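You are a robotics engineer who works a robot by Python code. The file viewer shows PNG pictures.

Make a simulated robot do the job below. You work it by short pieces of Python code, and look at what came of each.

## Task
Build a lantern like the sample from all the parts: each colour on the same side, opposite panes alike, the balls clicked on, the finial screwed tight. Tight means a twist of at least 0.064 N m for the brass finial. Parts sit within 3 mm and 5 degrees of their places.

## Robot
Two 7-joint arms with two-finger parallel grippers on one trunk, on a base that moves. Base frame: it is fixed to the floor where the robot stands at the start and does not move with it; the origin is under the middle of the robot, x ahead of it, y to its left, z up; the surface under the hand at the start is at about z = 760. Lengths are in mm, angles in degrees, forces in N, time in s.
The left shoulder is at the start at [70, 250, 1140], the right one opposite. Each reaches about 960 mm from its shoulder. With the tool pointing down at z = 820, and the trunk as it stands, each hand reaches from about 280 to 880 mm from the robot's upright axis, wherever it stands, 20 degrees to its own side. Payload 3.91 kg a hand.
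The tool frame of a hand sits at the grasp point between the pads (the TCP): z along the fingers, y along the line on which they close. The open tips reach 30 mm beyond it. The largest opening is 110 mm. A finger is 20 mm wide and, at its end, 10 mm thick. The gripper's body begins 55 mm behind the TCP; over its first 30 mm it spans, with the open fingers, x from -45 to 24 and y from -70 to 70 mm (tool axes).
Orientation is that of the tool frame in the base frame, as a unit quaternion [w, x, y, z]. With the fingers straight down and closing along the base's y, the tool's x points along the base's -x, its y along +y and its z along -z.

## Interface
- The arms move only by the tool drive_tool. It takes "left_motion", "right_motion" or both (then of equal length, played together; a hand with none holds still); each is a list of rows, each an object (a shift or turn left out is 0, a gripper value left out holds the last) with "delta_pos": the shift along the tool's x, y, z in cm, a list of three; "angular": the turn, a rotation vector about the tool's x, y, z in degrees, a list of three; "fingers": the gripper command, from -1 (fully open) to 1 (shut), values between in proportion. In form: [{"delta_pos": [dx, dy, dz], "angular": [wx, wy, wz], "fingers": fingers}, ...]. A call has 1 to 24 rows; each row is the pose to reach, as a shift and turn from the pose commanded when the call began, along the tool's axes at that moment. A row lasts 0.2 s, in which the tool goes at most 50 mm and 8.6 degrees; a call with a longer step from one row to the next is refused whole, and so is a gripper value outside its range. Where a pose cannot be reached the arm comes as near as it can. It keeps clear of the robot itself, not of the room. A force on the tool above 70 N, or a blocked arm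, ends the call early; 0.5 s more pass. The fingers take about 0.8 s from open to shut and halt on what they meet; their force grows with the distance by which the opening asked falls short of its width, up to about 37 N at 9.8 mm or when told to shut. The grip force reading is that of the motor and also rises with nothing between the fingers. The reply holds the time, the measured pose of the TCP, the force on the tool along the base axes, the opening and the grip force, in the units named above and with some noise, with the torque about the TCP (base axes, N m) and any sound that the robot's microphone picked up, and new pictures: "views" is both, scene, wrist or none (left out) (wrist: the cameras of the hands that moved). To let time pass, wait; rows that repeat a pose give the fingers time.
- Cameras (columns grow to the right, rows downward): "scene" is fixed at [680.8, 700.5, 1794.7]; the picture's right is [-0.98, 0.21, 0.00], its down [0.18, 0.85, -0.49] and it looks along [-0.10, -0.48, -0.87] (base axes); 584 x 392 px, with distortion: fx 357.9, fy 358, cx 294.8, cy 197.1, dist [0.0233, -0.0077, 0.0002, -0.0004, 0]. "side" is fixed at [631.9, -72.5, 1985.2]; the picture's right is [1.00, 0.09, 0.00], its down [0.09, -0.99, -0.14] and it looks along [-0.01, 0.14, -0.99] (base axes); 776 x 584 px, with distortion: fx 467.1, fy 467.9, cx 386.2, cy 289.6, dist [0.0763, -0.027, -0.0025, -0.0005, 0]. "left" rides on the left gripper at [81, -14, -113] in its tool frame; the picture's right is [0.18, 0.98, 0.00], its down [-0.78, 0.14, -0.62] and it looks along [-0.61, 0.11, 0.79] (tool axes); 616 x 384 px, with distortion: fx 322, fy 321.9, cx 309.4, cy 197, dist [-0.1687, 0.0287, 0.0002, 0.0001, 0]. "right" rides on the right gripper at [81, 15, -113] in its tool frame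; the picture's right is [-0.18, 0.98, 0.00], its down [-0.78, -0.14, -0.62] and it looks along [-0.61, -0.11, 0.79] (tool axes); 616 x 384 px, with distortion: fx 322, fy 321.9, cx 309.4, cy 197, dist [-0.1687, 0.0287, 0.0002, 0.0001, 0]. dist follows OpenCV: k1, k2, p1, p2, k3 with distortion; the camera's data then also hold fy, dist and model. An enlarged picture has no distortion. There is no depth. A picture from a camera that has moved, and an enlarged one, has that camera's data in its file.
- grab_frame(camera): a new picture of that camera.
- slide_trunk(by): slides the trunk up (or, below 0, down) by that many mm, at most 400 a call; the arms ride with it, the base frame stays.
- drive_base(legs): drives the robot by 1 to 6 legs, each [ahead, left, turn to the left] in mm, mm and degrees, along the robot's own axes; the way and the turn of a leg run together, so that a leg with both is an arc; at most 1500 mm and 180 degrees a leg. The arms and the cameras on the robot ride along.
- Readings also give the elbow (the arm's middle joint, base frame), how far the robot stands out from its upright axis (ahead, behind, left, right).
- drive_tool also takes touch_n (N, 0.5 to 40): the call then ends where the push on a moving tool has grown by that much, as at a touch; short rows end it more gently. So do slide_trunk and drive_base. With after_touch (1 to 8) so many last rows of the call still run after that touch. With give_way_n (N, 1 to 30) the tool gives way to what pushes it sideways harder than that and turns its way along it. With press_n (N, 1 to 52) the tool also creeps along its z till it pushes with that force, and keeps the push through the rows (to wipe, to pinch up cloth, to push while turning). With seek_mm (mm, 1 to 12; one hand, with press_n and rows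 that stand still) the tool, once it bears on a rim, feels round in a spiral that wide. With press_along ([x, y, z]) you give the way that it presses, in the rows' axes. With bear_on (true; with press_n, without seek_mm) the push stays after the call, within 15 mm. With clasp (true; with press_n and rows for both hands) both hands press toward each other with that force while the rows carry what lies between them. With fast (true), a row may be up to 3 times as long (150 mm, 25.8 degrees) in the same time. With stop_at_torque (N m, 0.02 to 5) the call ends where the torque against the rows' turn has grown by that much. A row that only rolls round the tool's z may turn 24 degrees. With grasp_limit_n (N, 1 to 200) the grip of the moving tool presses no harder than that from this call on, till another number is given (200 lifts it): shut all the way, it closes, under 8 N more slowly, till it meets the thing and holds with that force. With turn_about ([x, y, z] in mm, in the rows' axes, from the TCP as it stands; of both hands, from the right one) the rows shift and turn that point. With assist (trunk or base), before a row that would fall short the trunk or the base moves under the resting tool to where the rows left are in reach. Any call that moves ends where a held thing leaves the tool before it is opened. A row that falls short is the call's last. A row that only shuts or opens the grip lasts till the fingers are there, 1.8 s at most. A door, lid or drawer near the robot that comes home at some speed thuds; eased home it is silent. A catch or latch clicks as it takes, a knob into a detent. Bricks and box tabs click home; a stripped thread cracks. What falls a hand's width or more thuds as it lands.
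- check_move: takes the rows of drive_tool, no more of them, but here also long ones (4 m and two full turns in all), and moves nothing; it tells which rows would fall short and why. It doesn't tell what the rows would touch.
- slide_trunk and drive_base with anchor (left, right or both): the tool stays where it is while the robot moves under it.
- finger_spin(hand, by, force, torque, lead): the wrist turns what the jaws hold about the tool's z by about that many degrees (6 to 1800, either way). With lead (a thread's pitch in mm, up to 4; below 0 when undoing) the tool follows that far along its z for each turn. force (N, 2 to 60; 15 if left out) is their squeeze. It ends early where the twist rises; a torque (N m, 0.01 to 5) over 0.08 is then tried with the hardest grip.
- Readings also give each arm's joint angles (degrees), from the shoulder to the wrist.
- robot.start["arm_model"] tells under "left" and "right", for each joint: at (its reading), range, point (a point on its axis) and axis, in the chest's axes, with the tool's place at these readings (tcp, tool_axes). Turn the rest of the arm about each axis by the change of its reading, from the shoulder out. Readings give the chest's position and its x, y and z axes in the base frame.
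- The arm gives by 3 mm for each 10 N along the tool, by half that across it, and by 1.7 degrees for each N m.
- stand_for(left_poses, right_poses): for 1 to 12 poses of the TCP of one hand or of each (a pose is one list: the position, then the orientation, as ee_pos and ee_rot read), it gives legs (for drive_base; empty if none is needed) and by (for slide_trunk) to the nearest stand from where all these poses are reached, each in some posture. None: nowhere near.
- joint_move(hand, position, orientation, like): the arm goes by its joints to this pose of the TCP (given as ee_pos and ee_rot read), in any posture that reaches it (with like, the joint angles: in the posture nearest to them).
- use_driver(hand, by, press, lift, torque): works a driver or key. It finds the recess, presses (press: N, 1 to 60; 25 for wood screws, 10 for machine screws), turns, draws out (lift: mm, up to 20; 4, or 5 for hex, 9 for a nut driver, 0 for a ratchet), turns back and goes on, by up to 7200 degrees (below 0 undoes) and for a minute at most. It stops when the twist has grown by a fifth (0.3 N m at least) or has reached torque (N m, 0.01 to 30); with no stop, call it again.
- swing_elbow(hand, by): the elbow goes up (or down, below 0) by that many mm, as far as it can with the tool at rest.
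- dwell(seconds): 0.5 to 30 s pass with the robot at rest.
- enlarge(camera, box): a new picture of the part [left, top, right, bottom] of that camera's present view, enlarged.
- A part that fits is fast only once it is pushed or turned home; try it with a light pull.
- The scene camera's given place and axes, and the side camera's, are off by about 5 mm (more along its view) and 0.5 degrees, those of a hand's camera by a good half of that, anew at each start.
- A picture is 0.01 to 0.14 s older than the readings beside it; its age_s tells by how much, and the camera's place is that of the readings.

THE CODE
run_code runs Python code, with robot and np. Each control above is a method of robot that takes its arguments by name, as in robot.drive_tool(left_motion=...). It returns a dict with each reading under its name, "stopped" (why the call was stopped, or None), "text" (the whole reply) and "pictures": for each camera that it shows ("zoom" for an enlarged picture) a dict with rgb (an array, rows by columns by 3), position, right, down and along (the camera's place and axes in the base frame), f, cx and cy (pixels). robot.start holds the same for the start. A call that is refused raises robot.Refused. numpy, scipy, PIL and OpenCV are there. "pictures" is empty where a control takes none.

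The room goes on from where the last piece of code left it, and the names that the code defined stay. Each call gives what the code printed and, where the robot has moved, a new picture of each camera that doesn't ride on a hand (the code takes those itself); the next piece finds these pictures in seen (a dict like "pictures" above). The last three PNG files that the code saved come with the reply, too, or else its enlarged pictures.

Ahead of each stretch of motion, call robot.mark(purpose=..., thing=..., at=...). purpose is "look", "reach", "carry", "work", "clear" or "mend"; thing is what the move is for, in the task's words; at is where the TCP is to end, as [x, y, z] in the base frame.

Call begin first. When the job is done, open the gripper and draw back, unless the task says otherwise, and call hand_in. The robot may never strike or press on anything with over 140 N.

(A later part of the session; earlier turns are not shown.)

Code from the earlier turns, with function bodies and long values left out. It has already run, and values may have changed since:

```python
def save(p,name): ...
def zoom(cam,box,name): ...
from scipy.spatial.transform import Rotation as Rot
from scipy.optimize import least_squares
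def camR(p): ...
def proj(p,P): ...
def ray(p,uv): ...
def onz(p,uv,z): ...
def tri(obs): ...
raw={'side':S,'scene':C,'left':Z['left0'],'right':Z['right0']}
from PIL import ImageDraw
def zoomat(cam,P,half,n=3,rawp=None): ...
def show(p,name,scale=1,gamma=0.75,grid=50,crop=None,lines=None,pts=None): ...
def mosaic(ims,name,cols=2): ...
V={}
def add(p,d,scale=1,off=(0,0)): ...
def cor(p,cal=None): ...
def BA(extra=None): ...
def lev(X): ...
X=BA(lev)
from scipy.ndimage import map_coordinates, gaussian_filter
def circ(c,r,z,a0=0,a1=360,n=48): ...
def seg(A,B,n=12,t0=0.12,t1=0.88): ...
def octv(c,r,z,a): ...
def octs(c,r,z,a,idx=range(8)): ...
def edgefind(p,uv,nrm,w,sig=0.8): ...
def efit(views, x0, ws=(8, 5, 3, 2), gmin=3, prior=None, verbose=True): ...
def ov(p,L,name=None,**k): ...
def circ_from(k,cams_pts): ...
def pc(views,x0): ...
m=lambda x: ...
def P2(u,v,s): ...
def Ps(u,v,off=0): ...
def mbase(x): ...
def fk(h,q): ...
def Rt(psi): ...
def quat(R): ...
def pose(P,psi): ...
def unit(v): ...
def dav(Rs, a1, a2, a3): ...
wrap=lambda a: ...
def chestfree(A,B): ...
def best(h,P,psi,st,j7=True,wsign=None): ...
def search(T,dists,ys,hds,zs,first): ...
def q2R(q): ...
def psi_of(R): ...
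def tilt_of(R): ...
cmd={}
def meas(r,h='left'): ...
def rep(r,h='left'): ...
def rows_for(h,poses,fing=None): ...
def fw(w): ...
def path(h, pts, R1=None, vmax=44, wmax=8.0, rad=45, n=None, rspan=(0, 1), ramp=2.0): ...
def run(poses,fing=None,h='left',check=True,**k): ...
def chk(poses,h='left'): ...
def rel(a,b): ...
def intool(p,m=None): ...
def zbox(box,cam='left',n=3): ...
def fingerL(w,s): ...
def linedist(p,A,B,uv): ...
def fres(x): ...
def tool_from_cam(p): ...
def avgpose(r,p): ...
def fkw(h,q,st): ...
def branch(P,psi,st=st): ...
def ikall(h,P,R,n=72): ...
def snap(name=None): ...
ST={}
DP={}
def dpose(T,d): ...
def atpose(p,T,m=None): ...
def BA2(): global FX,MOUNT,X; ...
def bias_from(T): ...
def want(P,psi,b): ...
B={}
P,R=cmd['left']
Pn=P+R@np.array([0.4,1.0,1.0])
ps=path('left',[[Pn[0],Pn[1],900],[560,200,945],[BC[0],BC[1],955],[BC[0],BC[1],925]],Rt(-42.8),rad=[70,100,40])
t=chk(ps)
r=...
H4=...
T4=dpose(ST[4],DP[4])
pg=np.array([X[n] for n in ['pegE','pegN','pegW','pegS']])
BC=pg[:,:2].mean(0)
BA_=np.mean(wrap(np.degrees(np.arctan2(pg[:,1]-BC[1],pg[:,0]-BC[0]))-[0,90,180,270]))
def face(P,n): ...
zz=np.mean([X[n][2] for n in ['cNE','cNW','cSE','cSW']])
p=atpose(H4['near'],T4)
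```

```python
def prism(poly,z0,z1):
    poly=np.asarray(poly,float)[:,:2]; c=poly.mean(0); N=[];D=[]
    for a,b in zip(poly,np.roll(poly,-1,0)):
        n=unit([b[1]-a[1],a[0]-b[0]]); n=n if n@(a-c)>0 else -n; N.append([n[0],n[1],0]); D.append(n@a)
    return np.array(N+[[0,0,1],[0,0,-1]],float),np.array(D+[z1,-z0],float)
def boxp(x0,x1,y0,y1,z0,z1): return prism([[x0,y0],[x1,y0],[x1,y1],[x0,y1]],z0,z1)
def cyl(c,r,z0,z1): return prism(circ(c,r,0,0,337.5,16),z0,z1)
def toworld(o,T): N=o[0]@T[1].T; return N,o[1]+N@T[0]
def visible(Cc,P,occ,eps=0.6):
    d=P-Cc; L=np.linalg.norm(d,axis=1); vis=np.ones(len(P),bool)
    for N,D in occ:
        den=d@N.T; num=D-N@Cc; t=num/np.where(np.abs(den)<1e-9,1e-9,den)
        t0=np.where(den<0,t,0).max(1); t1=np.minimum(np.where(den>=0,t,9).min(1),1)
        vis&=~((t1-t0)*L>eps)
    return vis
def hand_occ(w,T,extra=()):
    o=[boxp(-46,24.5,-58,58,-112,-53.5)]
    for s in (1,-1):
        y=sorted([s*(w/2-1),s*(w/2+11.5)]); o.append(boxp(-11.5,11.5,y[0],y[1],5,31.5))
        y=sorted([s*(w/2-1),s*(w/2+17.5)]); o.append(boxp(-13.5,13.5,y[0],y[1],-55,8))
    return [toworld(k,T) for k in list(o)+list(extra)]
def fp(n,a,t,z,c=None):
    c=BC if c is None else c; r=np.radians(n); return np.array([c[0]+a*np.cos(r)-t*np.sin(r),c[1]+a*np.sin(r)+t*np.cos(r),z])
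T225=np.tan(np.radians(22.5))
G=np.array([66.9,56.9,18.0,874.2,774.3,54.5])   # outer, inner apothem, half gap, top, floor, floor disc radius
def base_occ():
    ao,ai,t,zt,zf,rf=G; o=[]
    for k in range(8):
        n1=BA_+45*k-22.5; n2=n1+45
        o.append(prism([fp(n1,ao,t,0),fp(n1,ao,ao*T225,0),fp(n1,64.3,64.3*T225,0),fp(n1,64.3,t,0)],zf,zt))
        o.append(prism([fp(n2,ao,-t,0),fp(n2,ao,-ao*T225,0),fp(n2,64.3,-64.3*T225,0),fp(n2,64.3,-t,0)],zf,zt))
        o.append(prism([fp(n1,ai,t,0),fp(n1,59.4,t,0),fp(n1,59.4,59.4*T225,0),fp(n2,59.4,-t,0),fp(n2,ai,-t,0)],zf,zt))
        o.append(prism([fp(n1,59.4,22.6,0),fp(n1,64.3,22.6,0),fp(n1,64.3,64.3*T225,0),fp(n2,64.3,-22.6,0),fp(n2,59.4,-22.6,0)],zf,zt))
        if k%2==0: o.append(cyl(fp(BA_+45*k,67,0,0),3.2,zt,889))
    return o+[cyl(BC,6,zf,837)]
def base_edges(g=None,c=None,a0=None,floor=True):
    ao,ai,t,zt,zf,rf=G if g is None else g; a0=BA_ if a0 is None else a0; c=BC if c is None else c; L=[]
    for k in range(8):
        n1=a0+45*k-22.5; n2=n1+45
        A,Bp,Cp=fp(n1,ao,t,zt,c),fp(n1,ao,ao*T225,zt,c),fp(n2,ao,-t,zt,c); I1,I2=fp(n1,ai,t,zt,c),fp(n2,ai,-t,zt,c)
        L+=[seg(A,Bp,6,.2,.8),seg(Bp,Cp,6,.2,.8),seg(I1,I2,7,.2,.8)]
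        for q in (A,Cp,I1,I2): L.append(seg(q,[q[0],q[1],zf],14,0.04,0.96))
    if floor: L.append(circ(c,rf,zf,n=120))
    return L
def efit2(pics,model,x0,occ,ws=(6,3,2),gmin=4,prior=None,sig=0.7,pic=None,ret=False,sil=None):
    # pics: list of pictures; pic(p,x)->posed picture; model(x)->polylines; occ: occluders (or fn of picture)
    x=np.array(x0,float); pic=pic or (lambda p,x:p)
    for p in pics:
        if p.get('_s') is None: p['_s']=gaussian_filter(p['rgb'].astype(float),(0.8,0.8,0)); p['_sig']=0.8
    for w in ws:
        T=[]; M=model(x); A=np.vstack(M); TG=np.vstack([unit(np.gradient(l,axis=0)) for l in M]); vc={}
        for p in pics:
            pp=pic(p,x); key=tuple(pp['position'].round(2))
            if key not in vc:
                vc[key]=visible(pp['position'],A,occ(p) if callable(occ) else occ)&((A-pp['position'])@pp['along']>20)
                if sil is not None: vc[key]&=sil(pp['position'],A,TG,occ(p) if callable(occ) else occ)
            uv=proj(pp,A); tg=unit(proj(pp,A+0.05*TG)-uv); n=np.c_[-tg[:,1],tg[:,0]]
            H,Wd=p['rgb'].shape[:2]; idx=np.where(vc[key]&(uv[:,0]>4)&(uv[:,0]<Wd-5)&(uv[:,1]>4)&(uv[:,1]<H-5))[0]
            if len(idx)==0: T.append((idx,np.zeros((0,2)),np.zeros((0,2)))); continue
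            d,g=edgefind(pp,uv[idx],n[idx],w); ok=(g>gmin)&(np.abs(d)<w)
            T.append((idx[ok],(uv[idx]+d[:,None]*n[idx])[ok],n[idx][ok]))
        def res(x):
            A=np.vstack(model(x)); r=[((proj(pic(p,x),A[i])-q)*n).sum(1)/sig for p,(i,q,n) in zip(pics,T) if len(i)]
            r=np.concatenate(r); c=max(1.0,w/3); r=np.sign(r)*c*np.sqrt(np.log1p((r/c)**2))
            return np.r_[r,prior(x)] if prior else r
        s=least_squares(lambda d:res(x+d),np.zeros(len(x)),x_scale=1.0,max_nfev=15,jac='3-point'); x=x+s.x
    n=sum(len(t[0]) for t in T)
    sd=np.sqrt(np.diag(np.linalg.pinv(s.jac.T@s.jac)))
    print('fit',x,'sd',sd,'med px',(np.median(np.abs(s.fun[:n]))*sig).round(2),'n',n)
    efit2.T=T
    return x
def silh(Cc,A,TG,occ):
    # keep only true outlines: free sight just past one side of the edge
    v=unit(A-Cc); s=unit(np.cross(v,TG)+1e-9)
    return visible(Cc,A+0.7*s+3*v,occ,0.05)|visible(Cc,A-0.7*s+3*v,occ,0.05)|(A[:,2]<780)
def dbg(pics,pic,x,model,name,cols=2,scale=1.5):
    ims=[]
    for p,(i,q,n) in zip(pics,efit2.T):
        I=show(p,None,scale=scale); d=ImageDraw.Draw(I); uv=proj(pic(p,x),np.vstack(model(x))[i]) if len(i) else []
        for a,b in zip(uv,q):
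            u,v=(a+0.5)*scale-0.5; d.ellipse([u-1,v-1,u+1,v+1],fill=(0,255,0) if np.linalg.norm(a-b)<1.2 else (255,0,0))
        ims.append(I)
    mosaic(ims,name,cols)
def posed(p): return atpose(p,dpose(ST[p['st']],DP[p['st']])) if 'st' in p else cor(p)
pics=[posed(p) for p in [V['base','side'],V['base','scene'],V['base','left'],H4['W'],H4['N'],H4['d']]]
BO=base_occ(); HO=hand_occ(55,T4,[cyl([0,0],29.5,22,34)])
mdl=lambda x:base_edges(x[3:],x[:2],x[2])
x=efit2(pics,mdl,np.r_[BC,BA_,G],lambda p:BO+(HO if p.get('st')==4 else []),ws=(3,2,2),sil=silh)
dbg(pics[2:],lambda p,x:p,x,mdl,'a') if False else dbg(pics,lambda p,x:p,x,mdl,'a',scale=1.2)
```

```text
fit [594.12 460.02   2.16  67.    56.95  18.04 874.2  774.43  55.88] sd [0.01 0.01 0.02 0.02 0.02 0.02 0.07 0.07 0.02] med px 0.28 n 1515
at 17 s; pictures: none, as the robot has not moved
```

View /workdir/runs/start0/a.png

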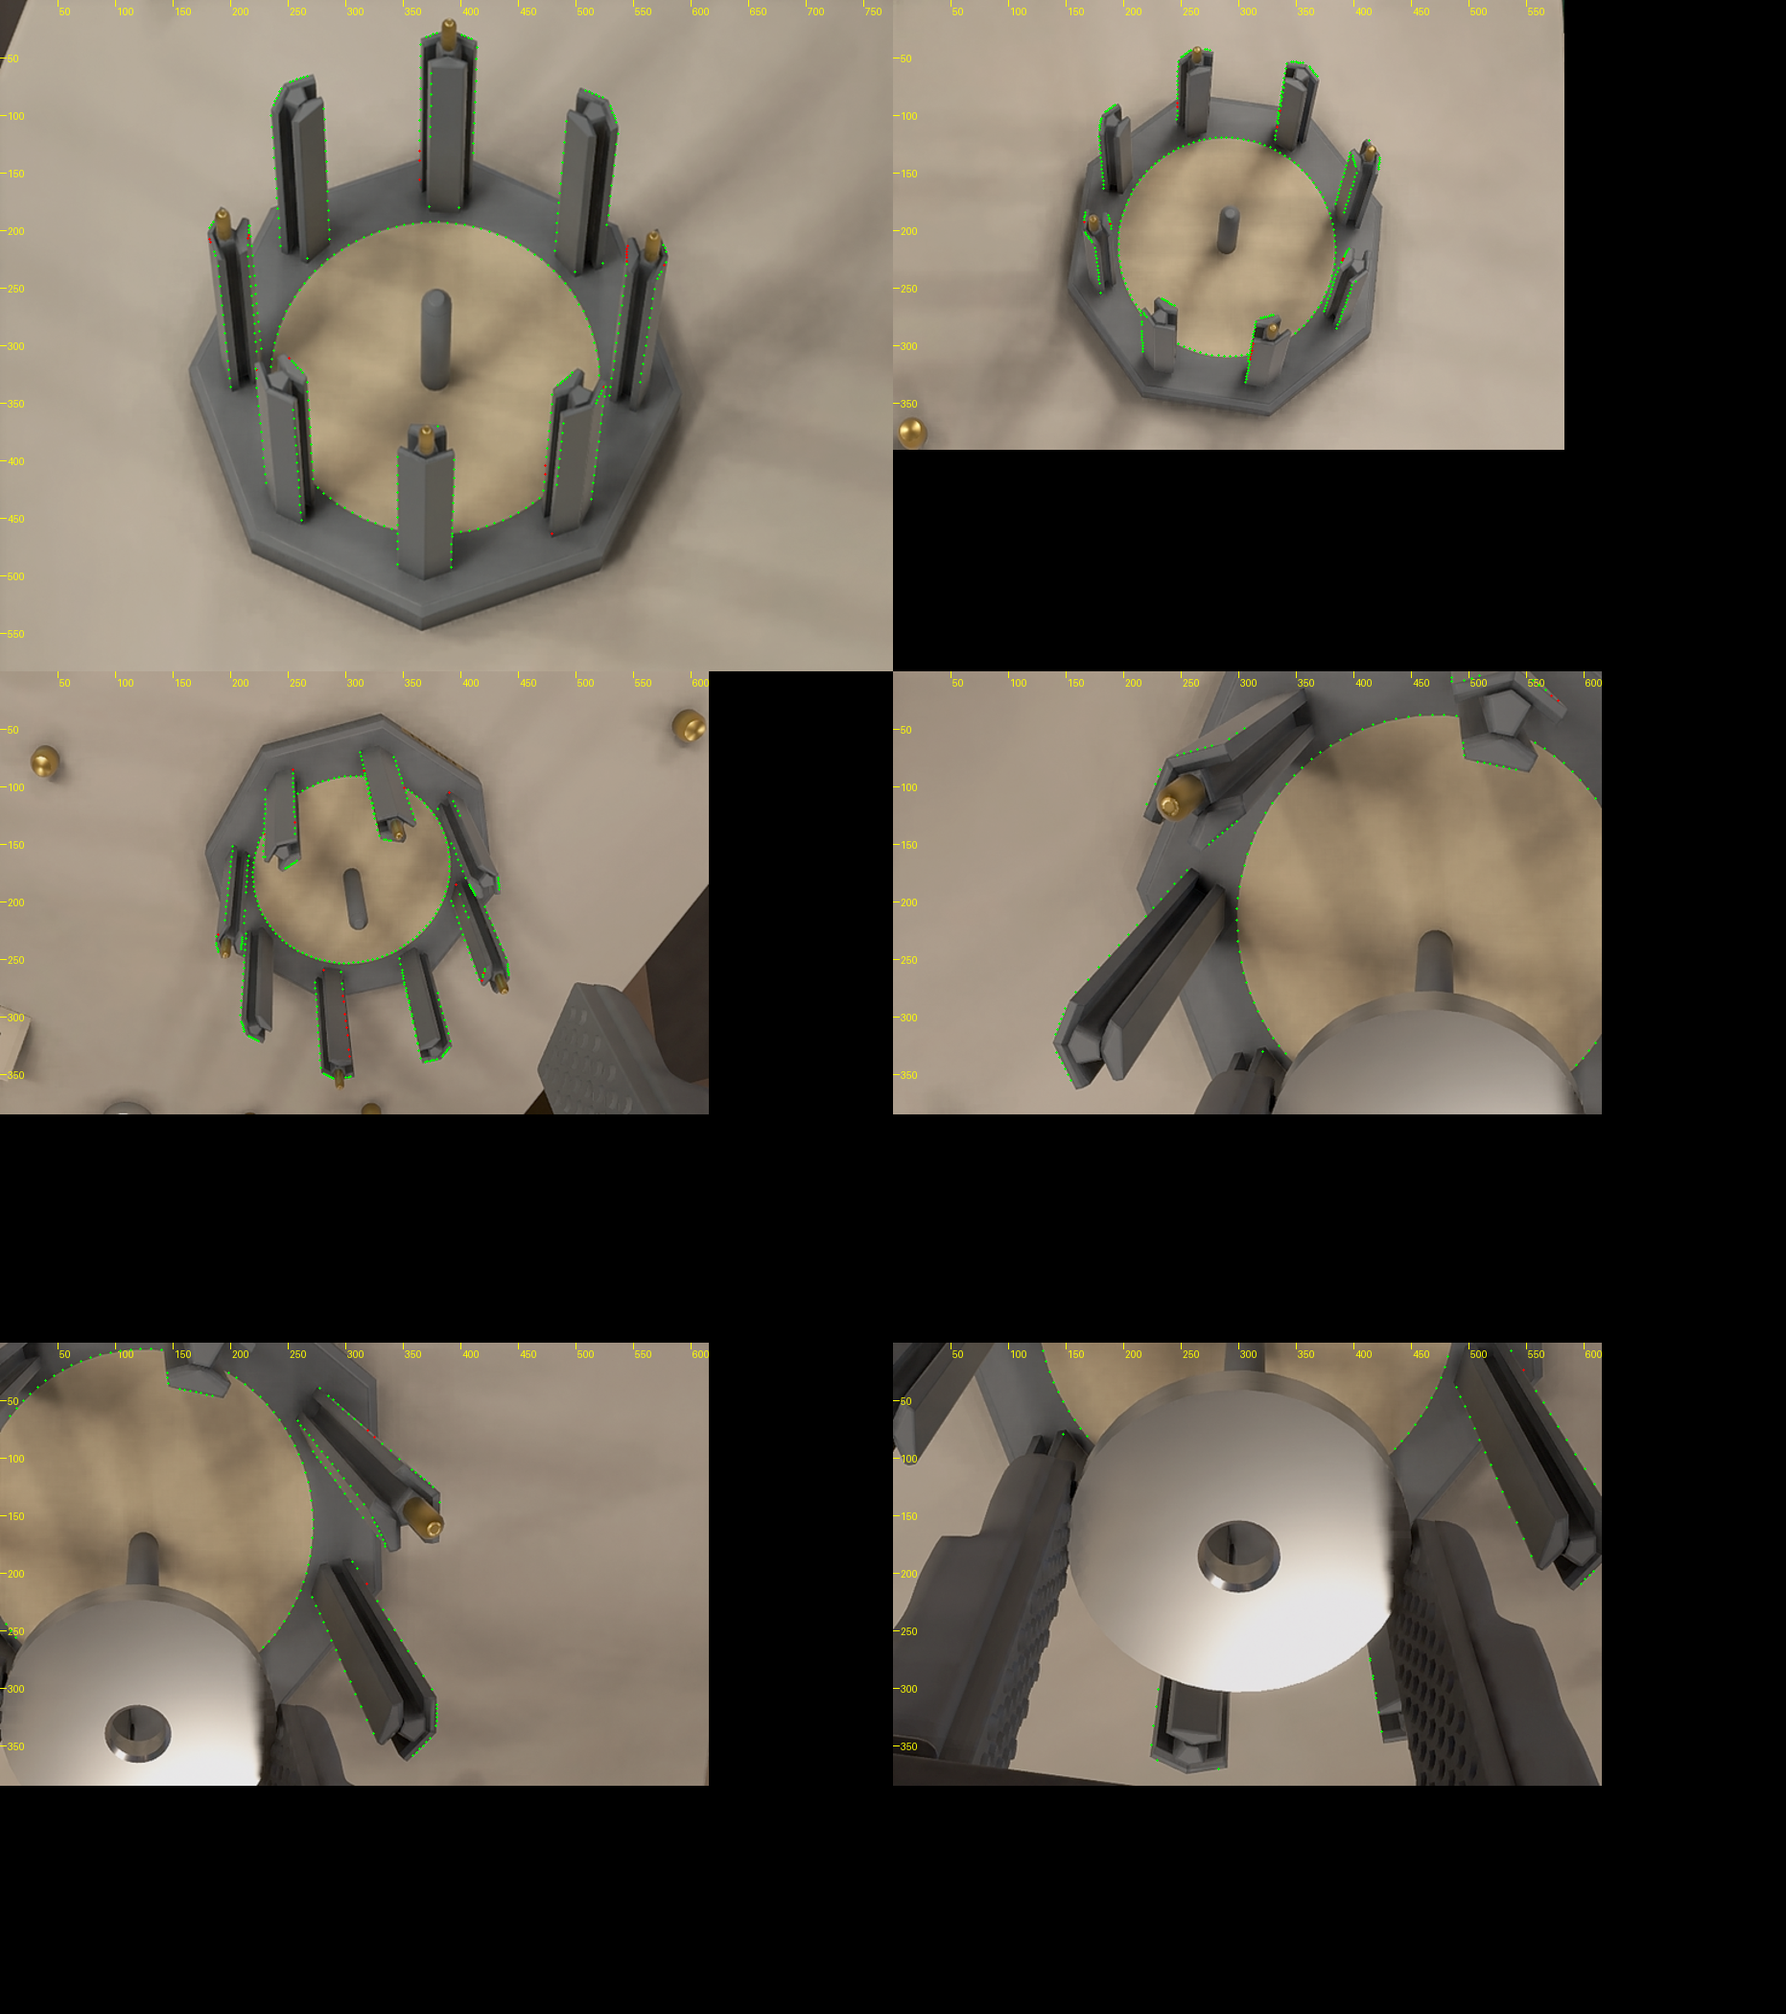

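```python
BC=x[:2].copy(); BA_=x[2]; G=np.array([67,57,18,874.25,774.35,55.9]); BO=base_occ(); TZ=758.4
def locate(pics,T0,occ,edges=None,ws=(8,4,2),sp=1.0,sr=0.12,name=None):
    E=edges if edges is not None else base_edges()
    pic=lambda p,x:atpose(p,dpose(T0,x))
    x=efit2(pics,lambda x:E,np.zeros(6),occ,ws=ws,pic=pic,prior=lambda x:np.r_[x[:3]/sp,x[3:]/sr],sil=silh,sig=1.0)
    if name: dbg(pics,pic,x,lambda x:E,name,scale=1.2)
    T=dpose(T0,x); b=bias_from(T)
    print('located',T[0],'psi %.2f'%psi_of(T[1]),'tilt',tilt_of(T[1]),'bias',b[0],np.degrees(b[1].as_rotvec())); return T
T=locate([H4['W'],H4['N'],H4['d'],H4['far']],T4,BO+HO)
def tcirc(x,r,dz=0,a0=0,a1=360,n=72):
    # circle of a held part in the tool frame; x = centre xyz and tilt about tool x,y (deg)
    Rr=Rot.from_rotvec(np.radians([x[3],x[4],0])).as_matrix(); return circ([0,0],r,dz,a0,a1,n)@Rr.T+x[:3]
I3=(np.zeros(3),np.eye(3))
xd=efit2([intool(H4['d'])],lambda x:[tcirc(x,28),tcirc(x,28,8,-50,50,30),tcirc(x,6.8,0,110,250,15)],[0,0,23.6,0,0],hand_occ(57,I3),ws=(8,4,2),prior=lambda x:x[3:]/1.0)
b=bias_from(T); B['base']=b
Rw=Rt(-42.8); off=Rw@(xd[:3]+[0,0,8])
Pc,Rc=want(np.r_[BC,843]-off,-42.8,b); print(Pc,tilt_of(Rc))
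ps=path('left',[Pc],Rc,vmax=22); r=run(ps)
Pe,_=want(np.r_[BC,G[4]-2.5]-off,-42.8,b)
ps=path('left',[Pe],Rc,n=15,ramp=1)
r=run(ps,touch_n=5); print('expected z',Pe[2]+2.5+b[0][2])
p=snap('a')
```

```text
fit [-0.01 -0.03  0.21  0.06  0.03 -0.02] sd [0.04 0.04 0.08 0.02 0.02 0.03] med px 0.19 n 415
located [593.54 460.25 924.11] psi -42.76 tilt [-0.22  0.1 ] bias [-0.31 -0.6  -0.89] [0.1  0.22 0.04]
fit [ 0.58  0.   23.88 -0.07 -0.14] sd [0.06 0.03 0.13 0.18 0.17] med px 0.14 n 102
[594.85 460.23 875.76] [ 0.22 -0.1 ]
t 18.3 stop None P [595.2 459.  875.9] psi -42.82 tilt [ 0.32 -0.13] F [0.3, -0.9, -0.3] T [-0.04, 0.03, 0.03] w 54.8 gf 20.6 q [104.9, 118.4, -122.5, 96.4, 80.4, -71.3, -26.2]
   meas-cmd [ 0.35 -1.23  0.14] [-0.02 -0.1   0.03]
    ["left joints allow a turn about the tool's z of: [140.0, -200.0]"]
t 21.6 stop None P [594.5 459.8 806.3] psi -42.82 tilt [ 0.06 -0.15] F [0.2, 0.4, 1.7] T [-0.02, 0.07, -0.04] w 54.8 gf 20.9 q [106.5, 113.8, -135.1, 91.0, 81.9, -60.1, -25.8]
   meas-cmd [-0.35 -0.43  1.69] [-0.04  0.15  0.03]
    ["left joints allow a turn about the tool's z of: [140.0, -200.0]"]
expected z 806.2263634726721
cam-derived TCP [594.66 460.43 803.63] d [-0.19  0.2  -0.98] [-0.07  0.13  0.13]
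at 22 s; pictures: scene, side, a.png
```

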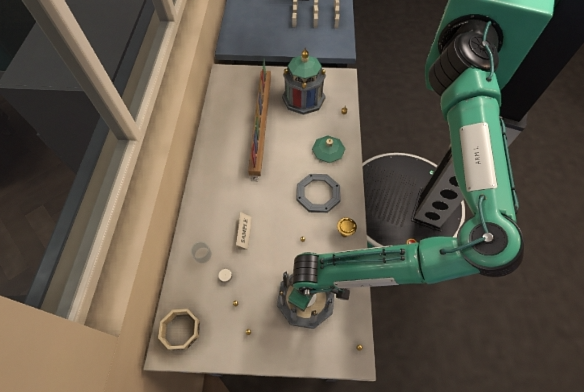

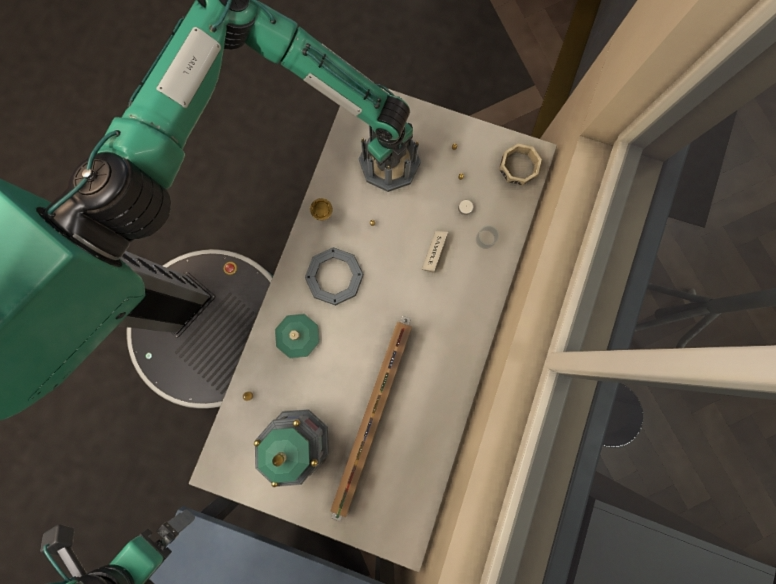

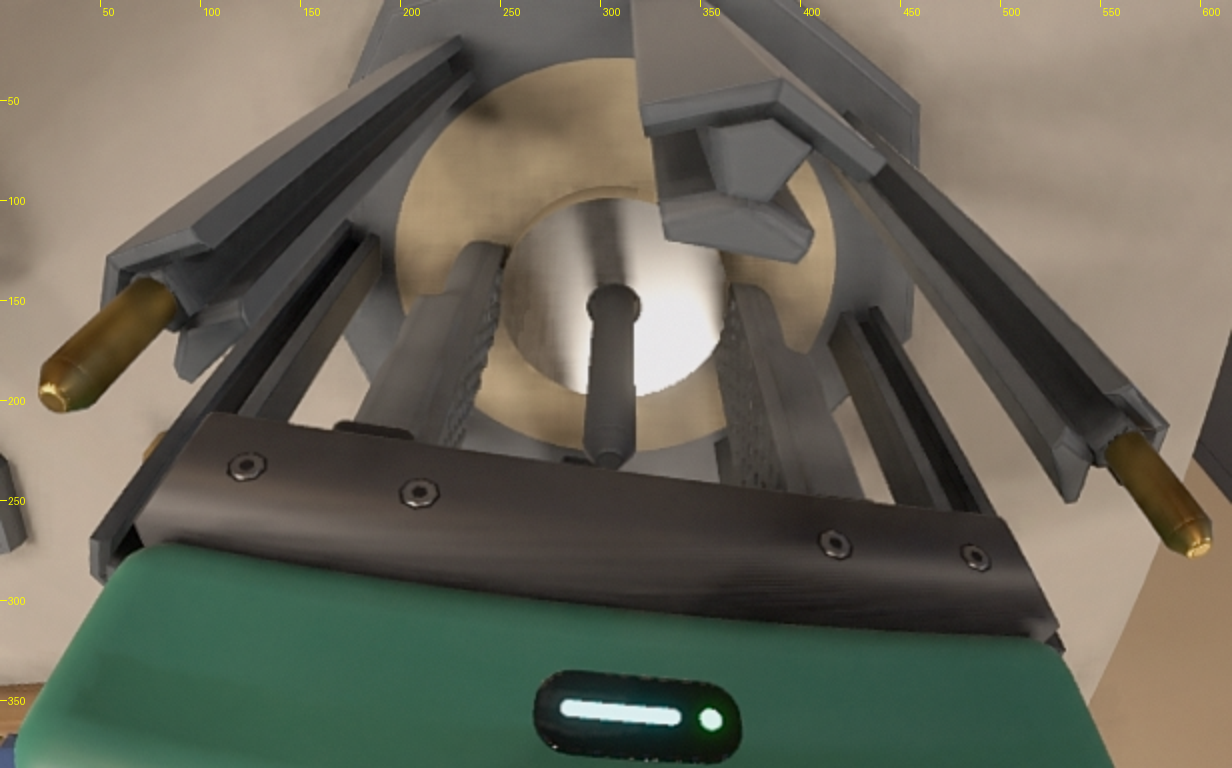

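```python
ST[5]=avgpose(r,p)
H5=[zbox(b) for b in ([0,10,240,215],[300,0,480,140],[400,100,615,290],[190,20,430,240])]
T5=locate(H5,ST[5],BO+hand_occ(55,ST[5],[cyl([0,0],29.5,22,34)]),ws=(14,8,4,2),name='b')
print('pegs',[ (n,proj(atpose(p,T5),X[n])[0]*2+.5) for n in ('pegW','pegN')])
W={k:posed(v) for k,v in V.items() if k[1]!='left' or 'st' in v}
m=lambda x:[circ(x,x[2],x[3])]
fl=efit([(W['holder','side'],m),(W['holder','scene'],m)],[432.4,293,28.7,818.6],ws=(4,3,2))
ca=efit([(W['candle',c],m) for c in ['side','scene','left','right']],[809.6,349,18.8,773],ws=(5,3,2))
P,R=cmd['left']
Ph,Rh=want([fl[0],fl[1],fl[3]+33.5],-42.8,B['base'])
ps=path('left',[[P[0],P[1],955],[Ph[0],Ph[1],925],Ph],Rh,rad=[35,45]); t=chk(ps)
print(np.array([q[0] for q in ps]))
```

```text
fit [ 0.36 -0.63  0.81  0.13 -0.01 -0.01] sd [0.02 0.01 0.04 0.02 0.02 0.02] med px 0.19 n 409
located [594.95 459.49 805.77] psi -42.77 tilt [ 0.09 -0.03] bias [ 0.1  -0.74  1.16] [0.07 0.13 0.07]
pegs [('pegW', array([ 51.97, 400.91])), ('pegN', array([1200.23,  547.71]))]
fit [432.47 292.86  28.71 818.15] med|r| 0.52 n 96
fit [809.62 348.94  18.76 772.71] med|r| 0.54 n 192
12 rows: every row is in reach
[[594.85 460.23 815.16]
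 [594.85 460.23 846.78]
 [594.85 460.23 888.95]
 [593.72 459.06 930.95]
 [569.58 434.23 949.35]
 [540.38 404.18 944.92]
 [511.23 374.19 939.52]
 [482.08 344.19 934.13]
 [453.31 314.59 926.45]
 [435.74 296.52 894.33]
 [432.82 293.51 863.08]
 [432.78 293.46 852.54]]
at 22 s; pictures: scene, side, b.png
```

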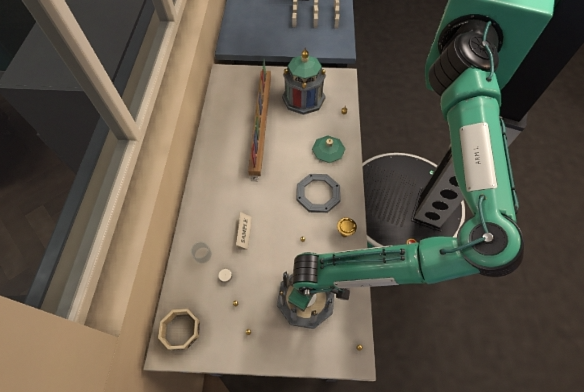

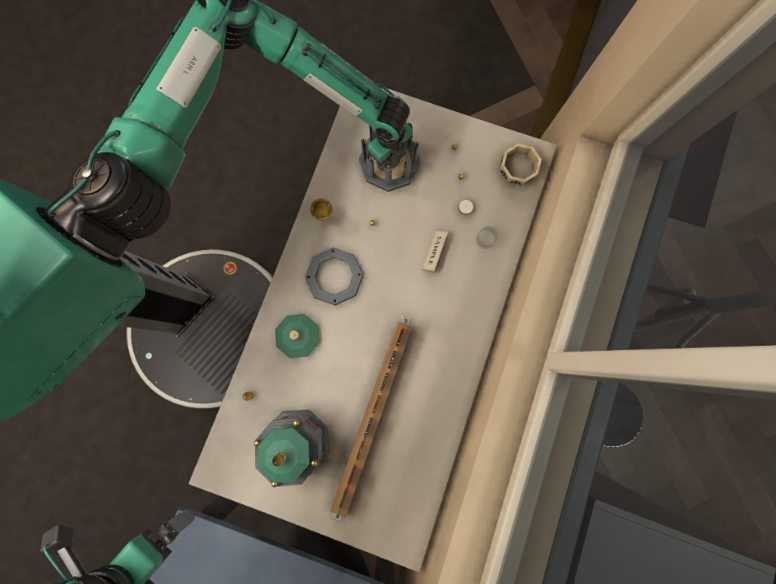

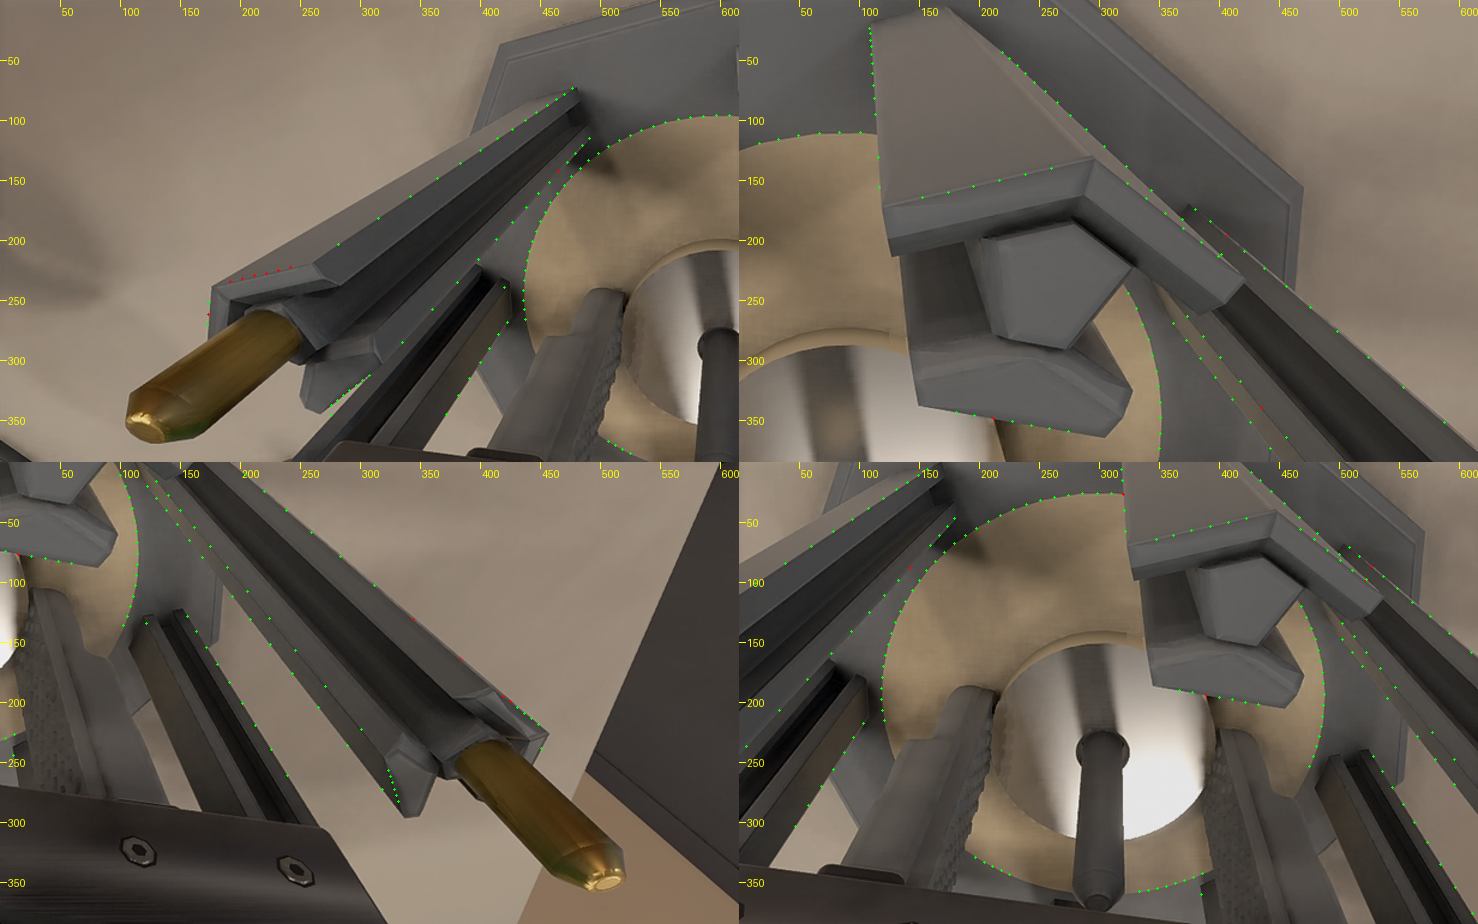

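```python
robot.mark(purpose='clear',thing='steel disc',at=[594,460,930])
r=run([cmd['left']],[fw(62)])
robot.mark(purpose='reach',thing='brass candle holder',at=[float(fl[0]),float(fl[1]),849.5])
ps=path('left',[[P[0],P[1],955],[Ph[0],Ph[1],925],Ph],Rh,rad=[35,45],vmax=40,ramp=2.5)
r=run(ps,[fw(62)]*4+[fw(58)]*(len(ps)-4))
p=snap()
z=zbox([225,75,395,225]); zt=intool(z)
xh=efit2([zt],lambda x:[tcirc(x,28.7),tcirc(x,21.75,-8.2,110,250,30)],[0,0,33.5,0,0],hand_occ(58,I3),ws=(12,6,3,2),prior=lambda x:x[3:]/0.2)
ov(zt,[tcirc(xh,28.7),tcirc(xh,21.75,-8.2),tcirc(xh,9.7,60)],'a',scale=2)
```

```text
t 22.1 stop None P [594.7 460.1 806.3] psi -42.67 tilt [-0.04 -0.11] F [-0.5, -0.5, 2.5] T [0.14, -0.04, 0.05] w 61.8 gf 0.0 q [106.5, 113.7, -135.1, 90.8, 82.0, -60.2, -25.8]
   meas-cmd [-0.15 -0.13  1.69] [-0.    0.26  0.18]
    ['left_mean force: [-1.05, -0.08, 4.75]', 'right_mean force: [-0.41, 0.04, -0.16]', "left joints allow a turn about the tool's z of: [140.0, -200.0]"]
t 25.3 stop None P [433.6 293.6 852.5] psi -42.71 tilt [0.26 0.02] F [0.5, 1.3, 0.9] T [-0.03, -0.01, 0.02] w 58.0 gf 0.1 q [100.8, 125.5, -134.1, 132.6, 59.8, -69.1, 7.5]
   meas-cmd [ 0.82  0.14 -0.04] [ 0.13 -0.04  0.13]
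    ["left joints allow a turn about the tool's z of: [190.0, -180.0]"]
cam-derived TCP [431.8  293.66 851.67] d [-0.97  0.2  -0.87] [-0.09  0.03  0.19]
fit [-0.47 -1.46 34.94  0.34  0.13] sd [0.09 0.04 0.17 0.17 0.16] med px 0.39 n 81
at 25 s; pictures: scene, side, a.png
```

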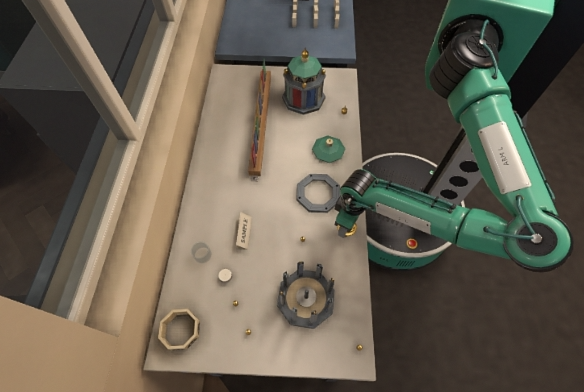

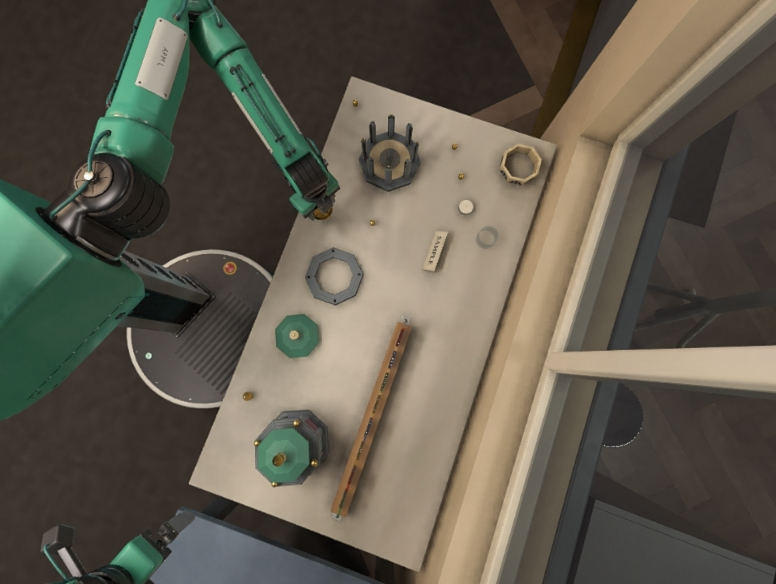

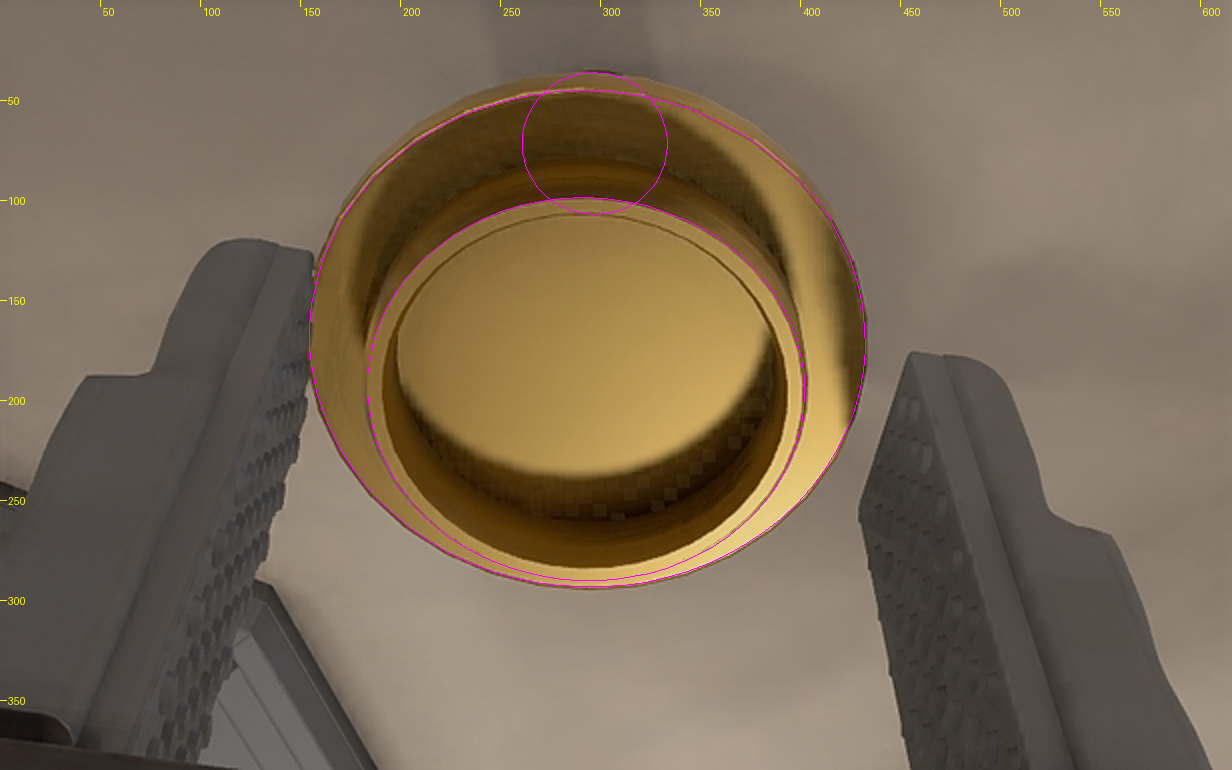

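```python
P,R=cmd['left']; Pn=P+R@np.array([-0.4,-1.45,3.0])
r=run([(Pn,R),(Pn,R),(Pn,R)],[fw(52),fw(52),1.0],grasp_limit_n=22)
assert 40<r['left_grip_width']<45
robot.mark(purpose='carry',thing='candle holder onto the pin',at=[594.1,460.1,874])
Pb,Rb=want([BC[0],BC[1],838+8+91.5],-42.8,(np.array([-0.2,-0.6,-0.6]),Rot.from_rotvec(np.radians([0.05,0.12,0.04]))))
ps=path('left',[[Pn[0]+15,Pn[1]+15,995],[Pb[0],Pb[1],1005],Pb],Rb,rad=[50,22],vmax=36,ramp=2.5); t=chk(ps)
print(np.array([q[0] for q in ps]))
```

```text
t 26.5 stop None P [432.9 291.6 850.5] psi -42.71 tilt [-0.02 -0.36] F [-0.1, -0.4, -0.5] T [-0.06, 0.01, 0.01] w 42.7 gf 21.8 q [100.9, 125.0, -134.7, 132.3, 59.8, -68.8, 7.9]
   meas-cmd [ 0.81 -0.52  0.96] [-0.26  0.24  0.13]
    ['left_mean force: [-0.27, -0.01, 0.25]', 'right_mean force: [-0.46, -0.05, 0.27]', "left joints allow a turn about the tool's z of: [190.0, -180.0]"]
14 rows: every row is in reach
[[ 432.79  292.82  856.33]
 [ 434.9   294.93  876.72]
 [ 438.4   298.43  910.7 ]
 [ 441.9   301.93  944.68]
 [ 451.81  312.13  975.28]
 [ 472.2   333.32  992.3 ]
 [ 495.57  357.66  998.21]
 [ 519.31  382.41  999.9 ]
 [ 543.05  407.16 1001.52]
 [ 566.79  431.91 1003.13]
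 [ 589.46  455.54  998.41]
 [ 594.32  460.62  965.57]
 [ 594.32  460.62  944.97]
 [ 594.32  460.62  938.1 ]]
at 27 s; pictures: scene, side
```

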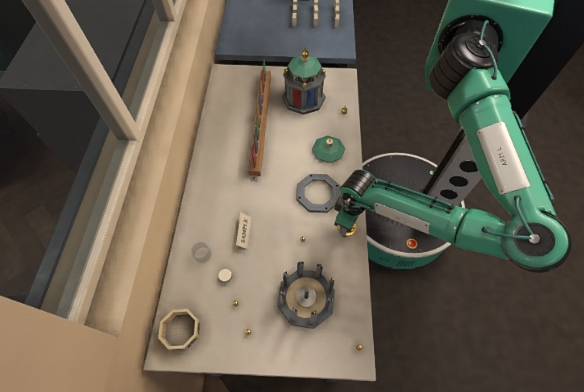

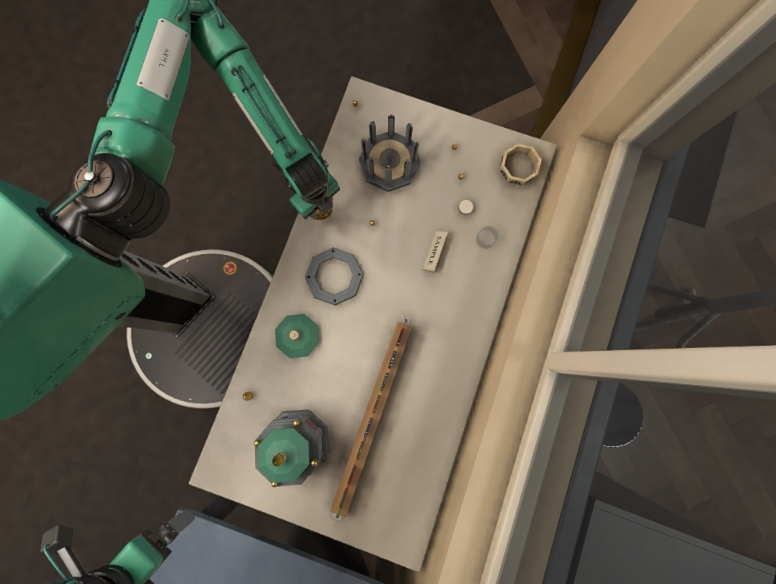

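```python
r=run(ps); p=snap(); T0=avgpose(r,p)
def basepics(T,n=2):
    # tiles that cover the base as the hand camera sees it
    pp=atpose(raw['left'],T); A=np.vstack(base_edges()); A=A[unit(A-pp['position'])@pp['along']>0.68]
    uv=proj(pp,A); uv=uv[(uv[:,0]>0)&(uv[:,0]<616)&(uv[:,1]>0)&(uv[:,1]<255)]
    x0,y0=np.maximum(uv.min(0)-8,0); x1,y1=np.minimum(uv.max(0)+8,[616,260]); xm,ym=(x0+x1)/2,(y0+y1)/2
    return [zbox(b,n=n) for b in ([x0,y0,xm+4,ym+4],[xm-4,y0,x1,ym+4],[x0,ym-4,xm+4,y1],[xm-4,ym-4,x1,y1])]
T=locate(basepics(T0),T0,BO+hand_occ(43,T0,[cyl([0,0],30,22,36)]))
z=zbox([225,75,395,225]); zt=intool(z)
xh=efit2([zt],lambda x:[tcirc(x,28.7),tcirc(x,21.75,-8.2,-60,60,30),tcirc(x,19.9,-8.2,120,240,30)],[0,0,31.9,0,0],hand_occ(44,I3),ws=(8,4,2),prior=lambda x:x[3:]/1.0)
def toW(L,T): return [l@T[1].T+T[0] for l in L]
HL=[tcirc(xh,28.7),tcirc(xh,21.75,-8.2),tcirc(xh,9.7,60)]
zs=cor(zoomat('side',[BC[0],BC[1],860],60)); zc=cor(zoomat('scene',[BC[0],BC[1],860],60))
PL=[circ(BC,5,830),circ(BC,2.7,836),circ(BC,28,782.4)]
mosaic([ov(zt,HL,scale=1.5),ov(zs,toW(HL,T)+PL,scale=1.2),ov(zc,toW(HL,T)+PL,scale=1.5)],'a')
print('stem end',toW([tcirc(xh,0,60)],T)[0][0],BC)
```

```text
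t 29.7 stop None P [593.9 460.8 938.6] psi -42.71 tilt [-0.08 -0.21] F [0.0, 0.2, -0.9] T [0.01, 0.02, 0.04] w 42.7 gf 22.7 q [100.5, 120.1, -110.3, 99.8, 83.0, -79.7, -26.4]
   meas-cmd [-0.42  0.18  0.5 ] [-0.16  0.2   0.13]
    ["left joints allow a turn about the tool's z of: [140.0, -200.0]"]
cam-derived TCP [595.29 460.92 939.09] d [0.97 0.31 0.99] [-0.12  0.16  0.21]
fit [ 0.06  0.05 -0.18  0.06  0.06 -0.08] sd [0.05 0.05 0.06 0.02 0.02 0.03] med px 0.17 n 349
located [594.65 460.91 938.67] psi -42.75 tilt [-0.12 -0.13] bias [0.33 0.29 0.57] [-0.08  0.24  0.09]
fit [ 1.05 -0.16 30.92  0.19  0.88] sd [0.1  0.04 0.18 0.19 0.15] med px 0.26 n 104
stem end [592.77 461.76 847.76] [594.12 460.02]
at 30 s; pictures: scene, side, a.png
```

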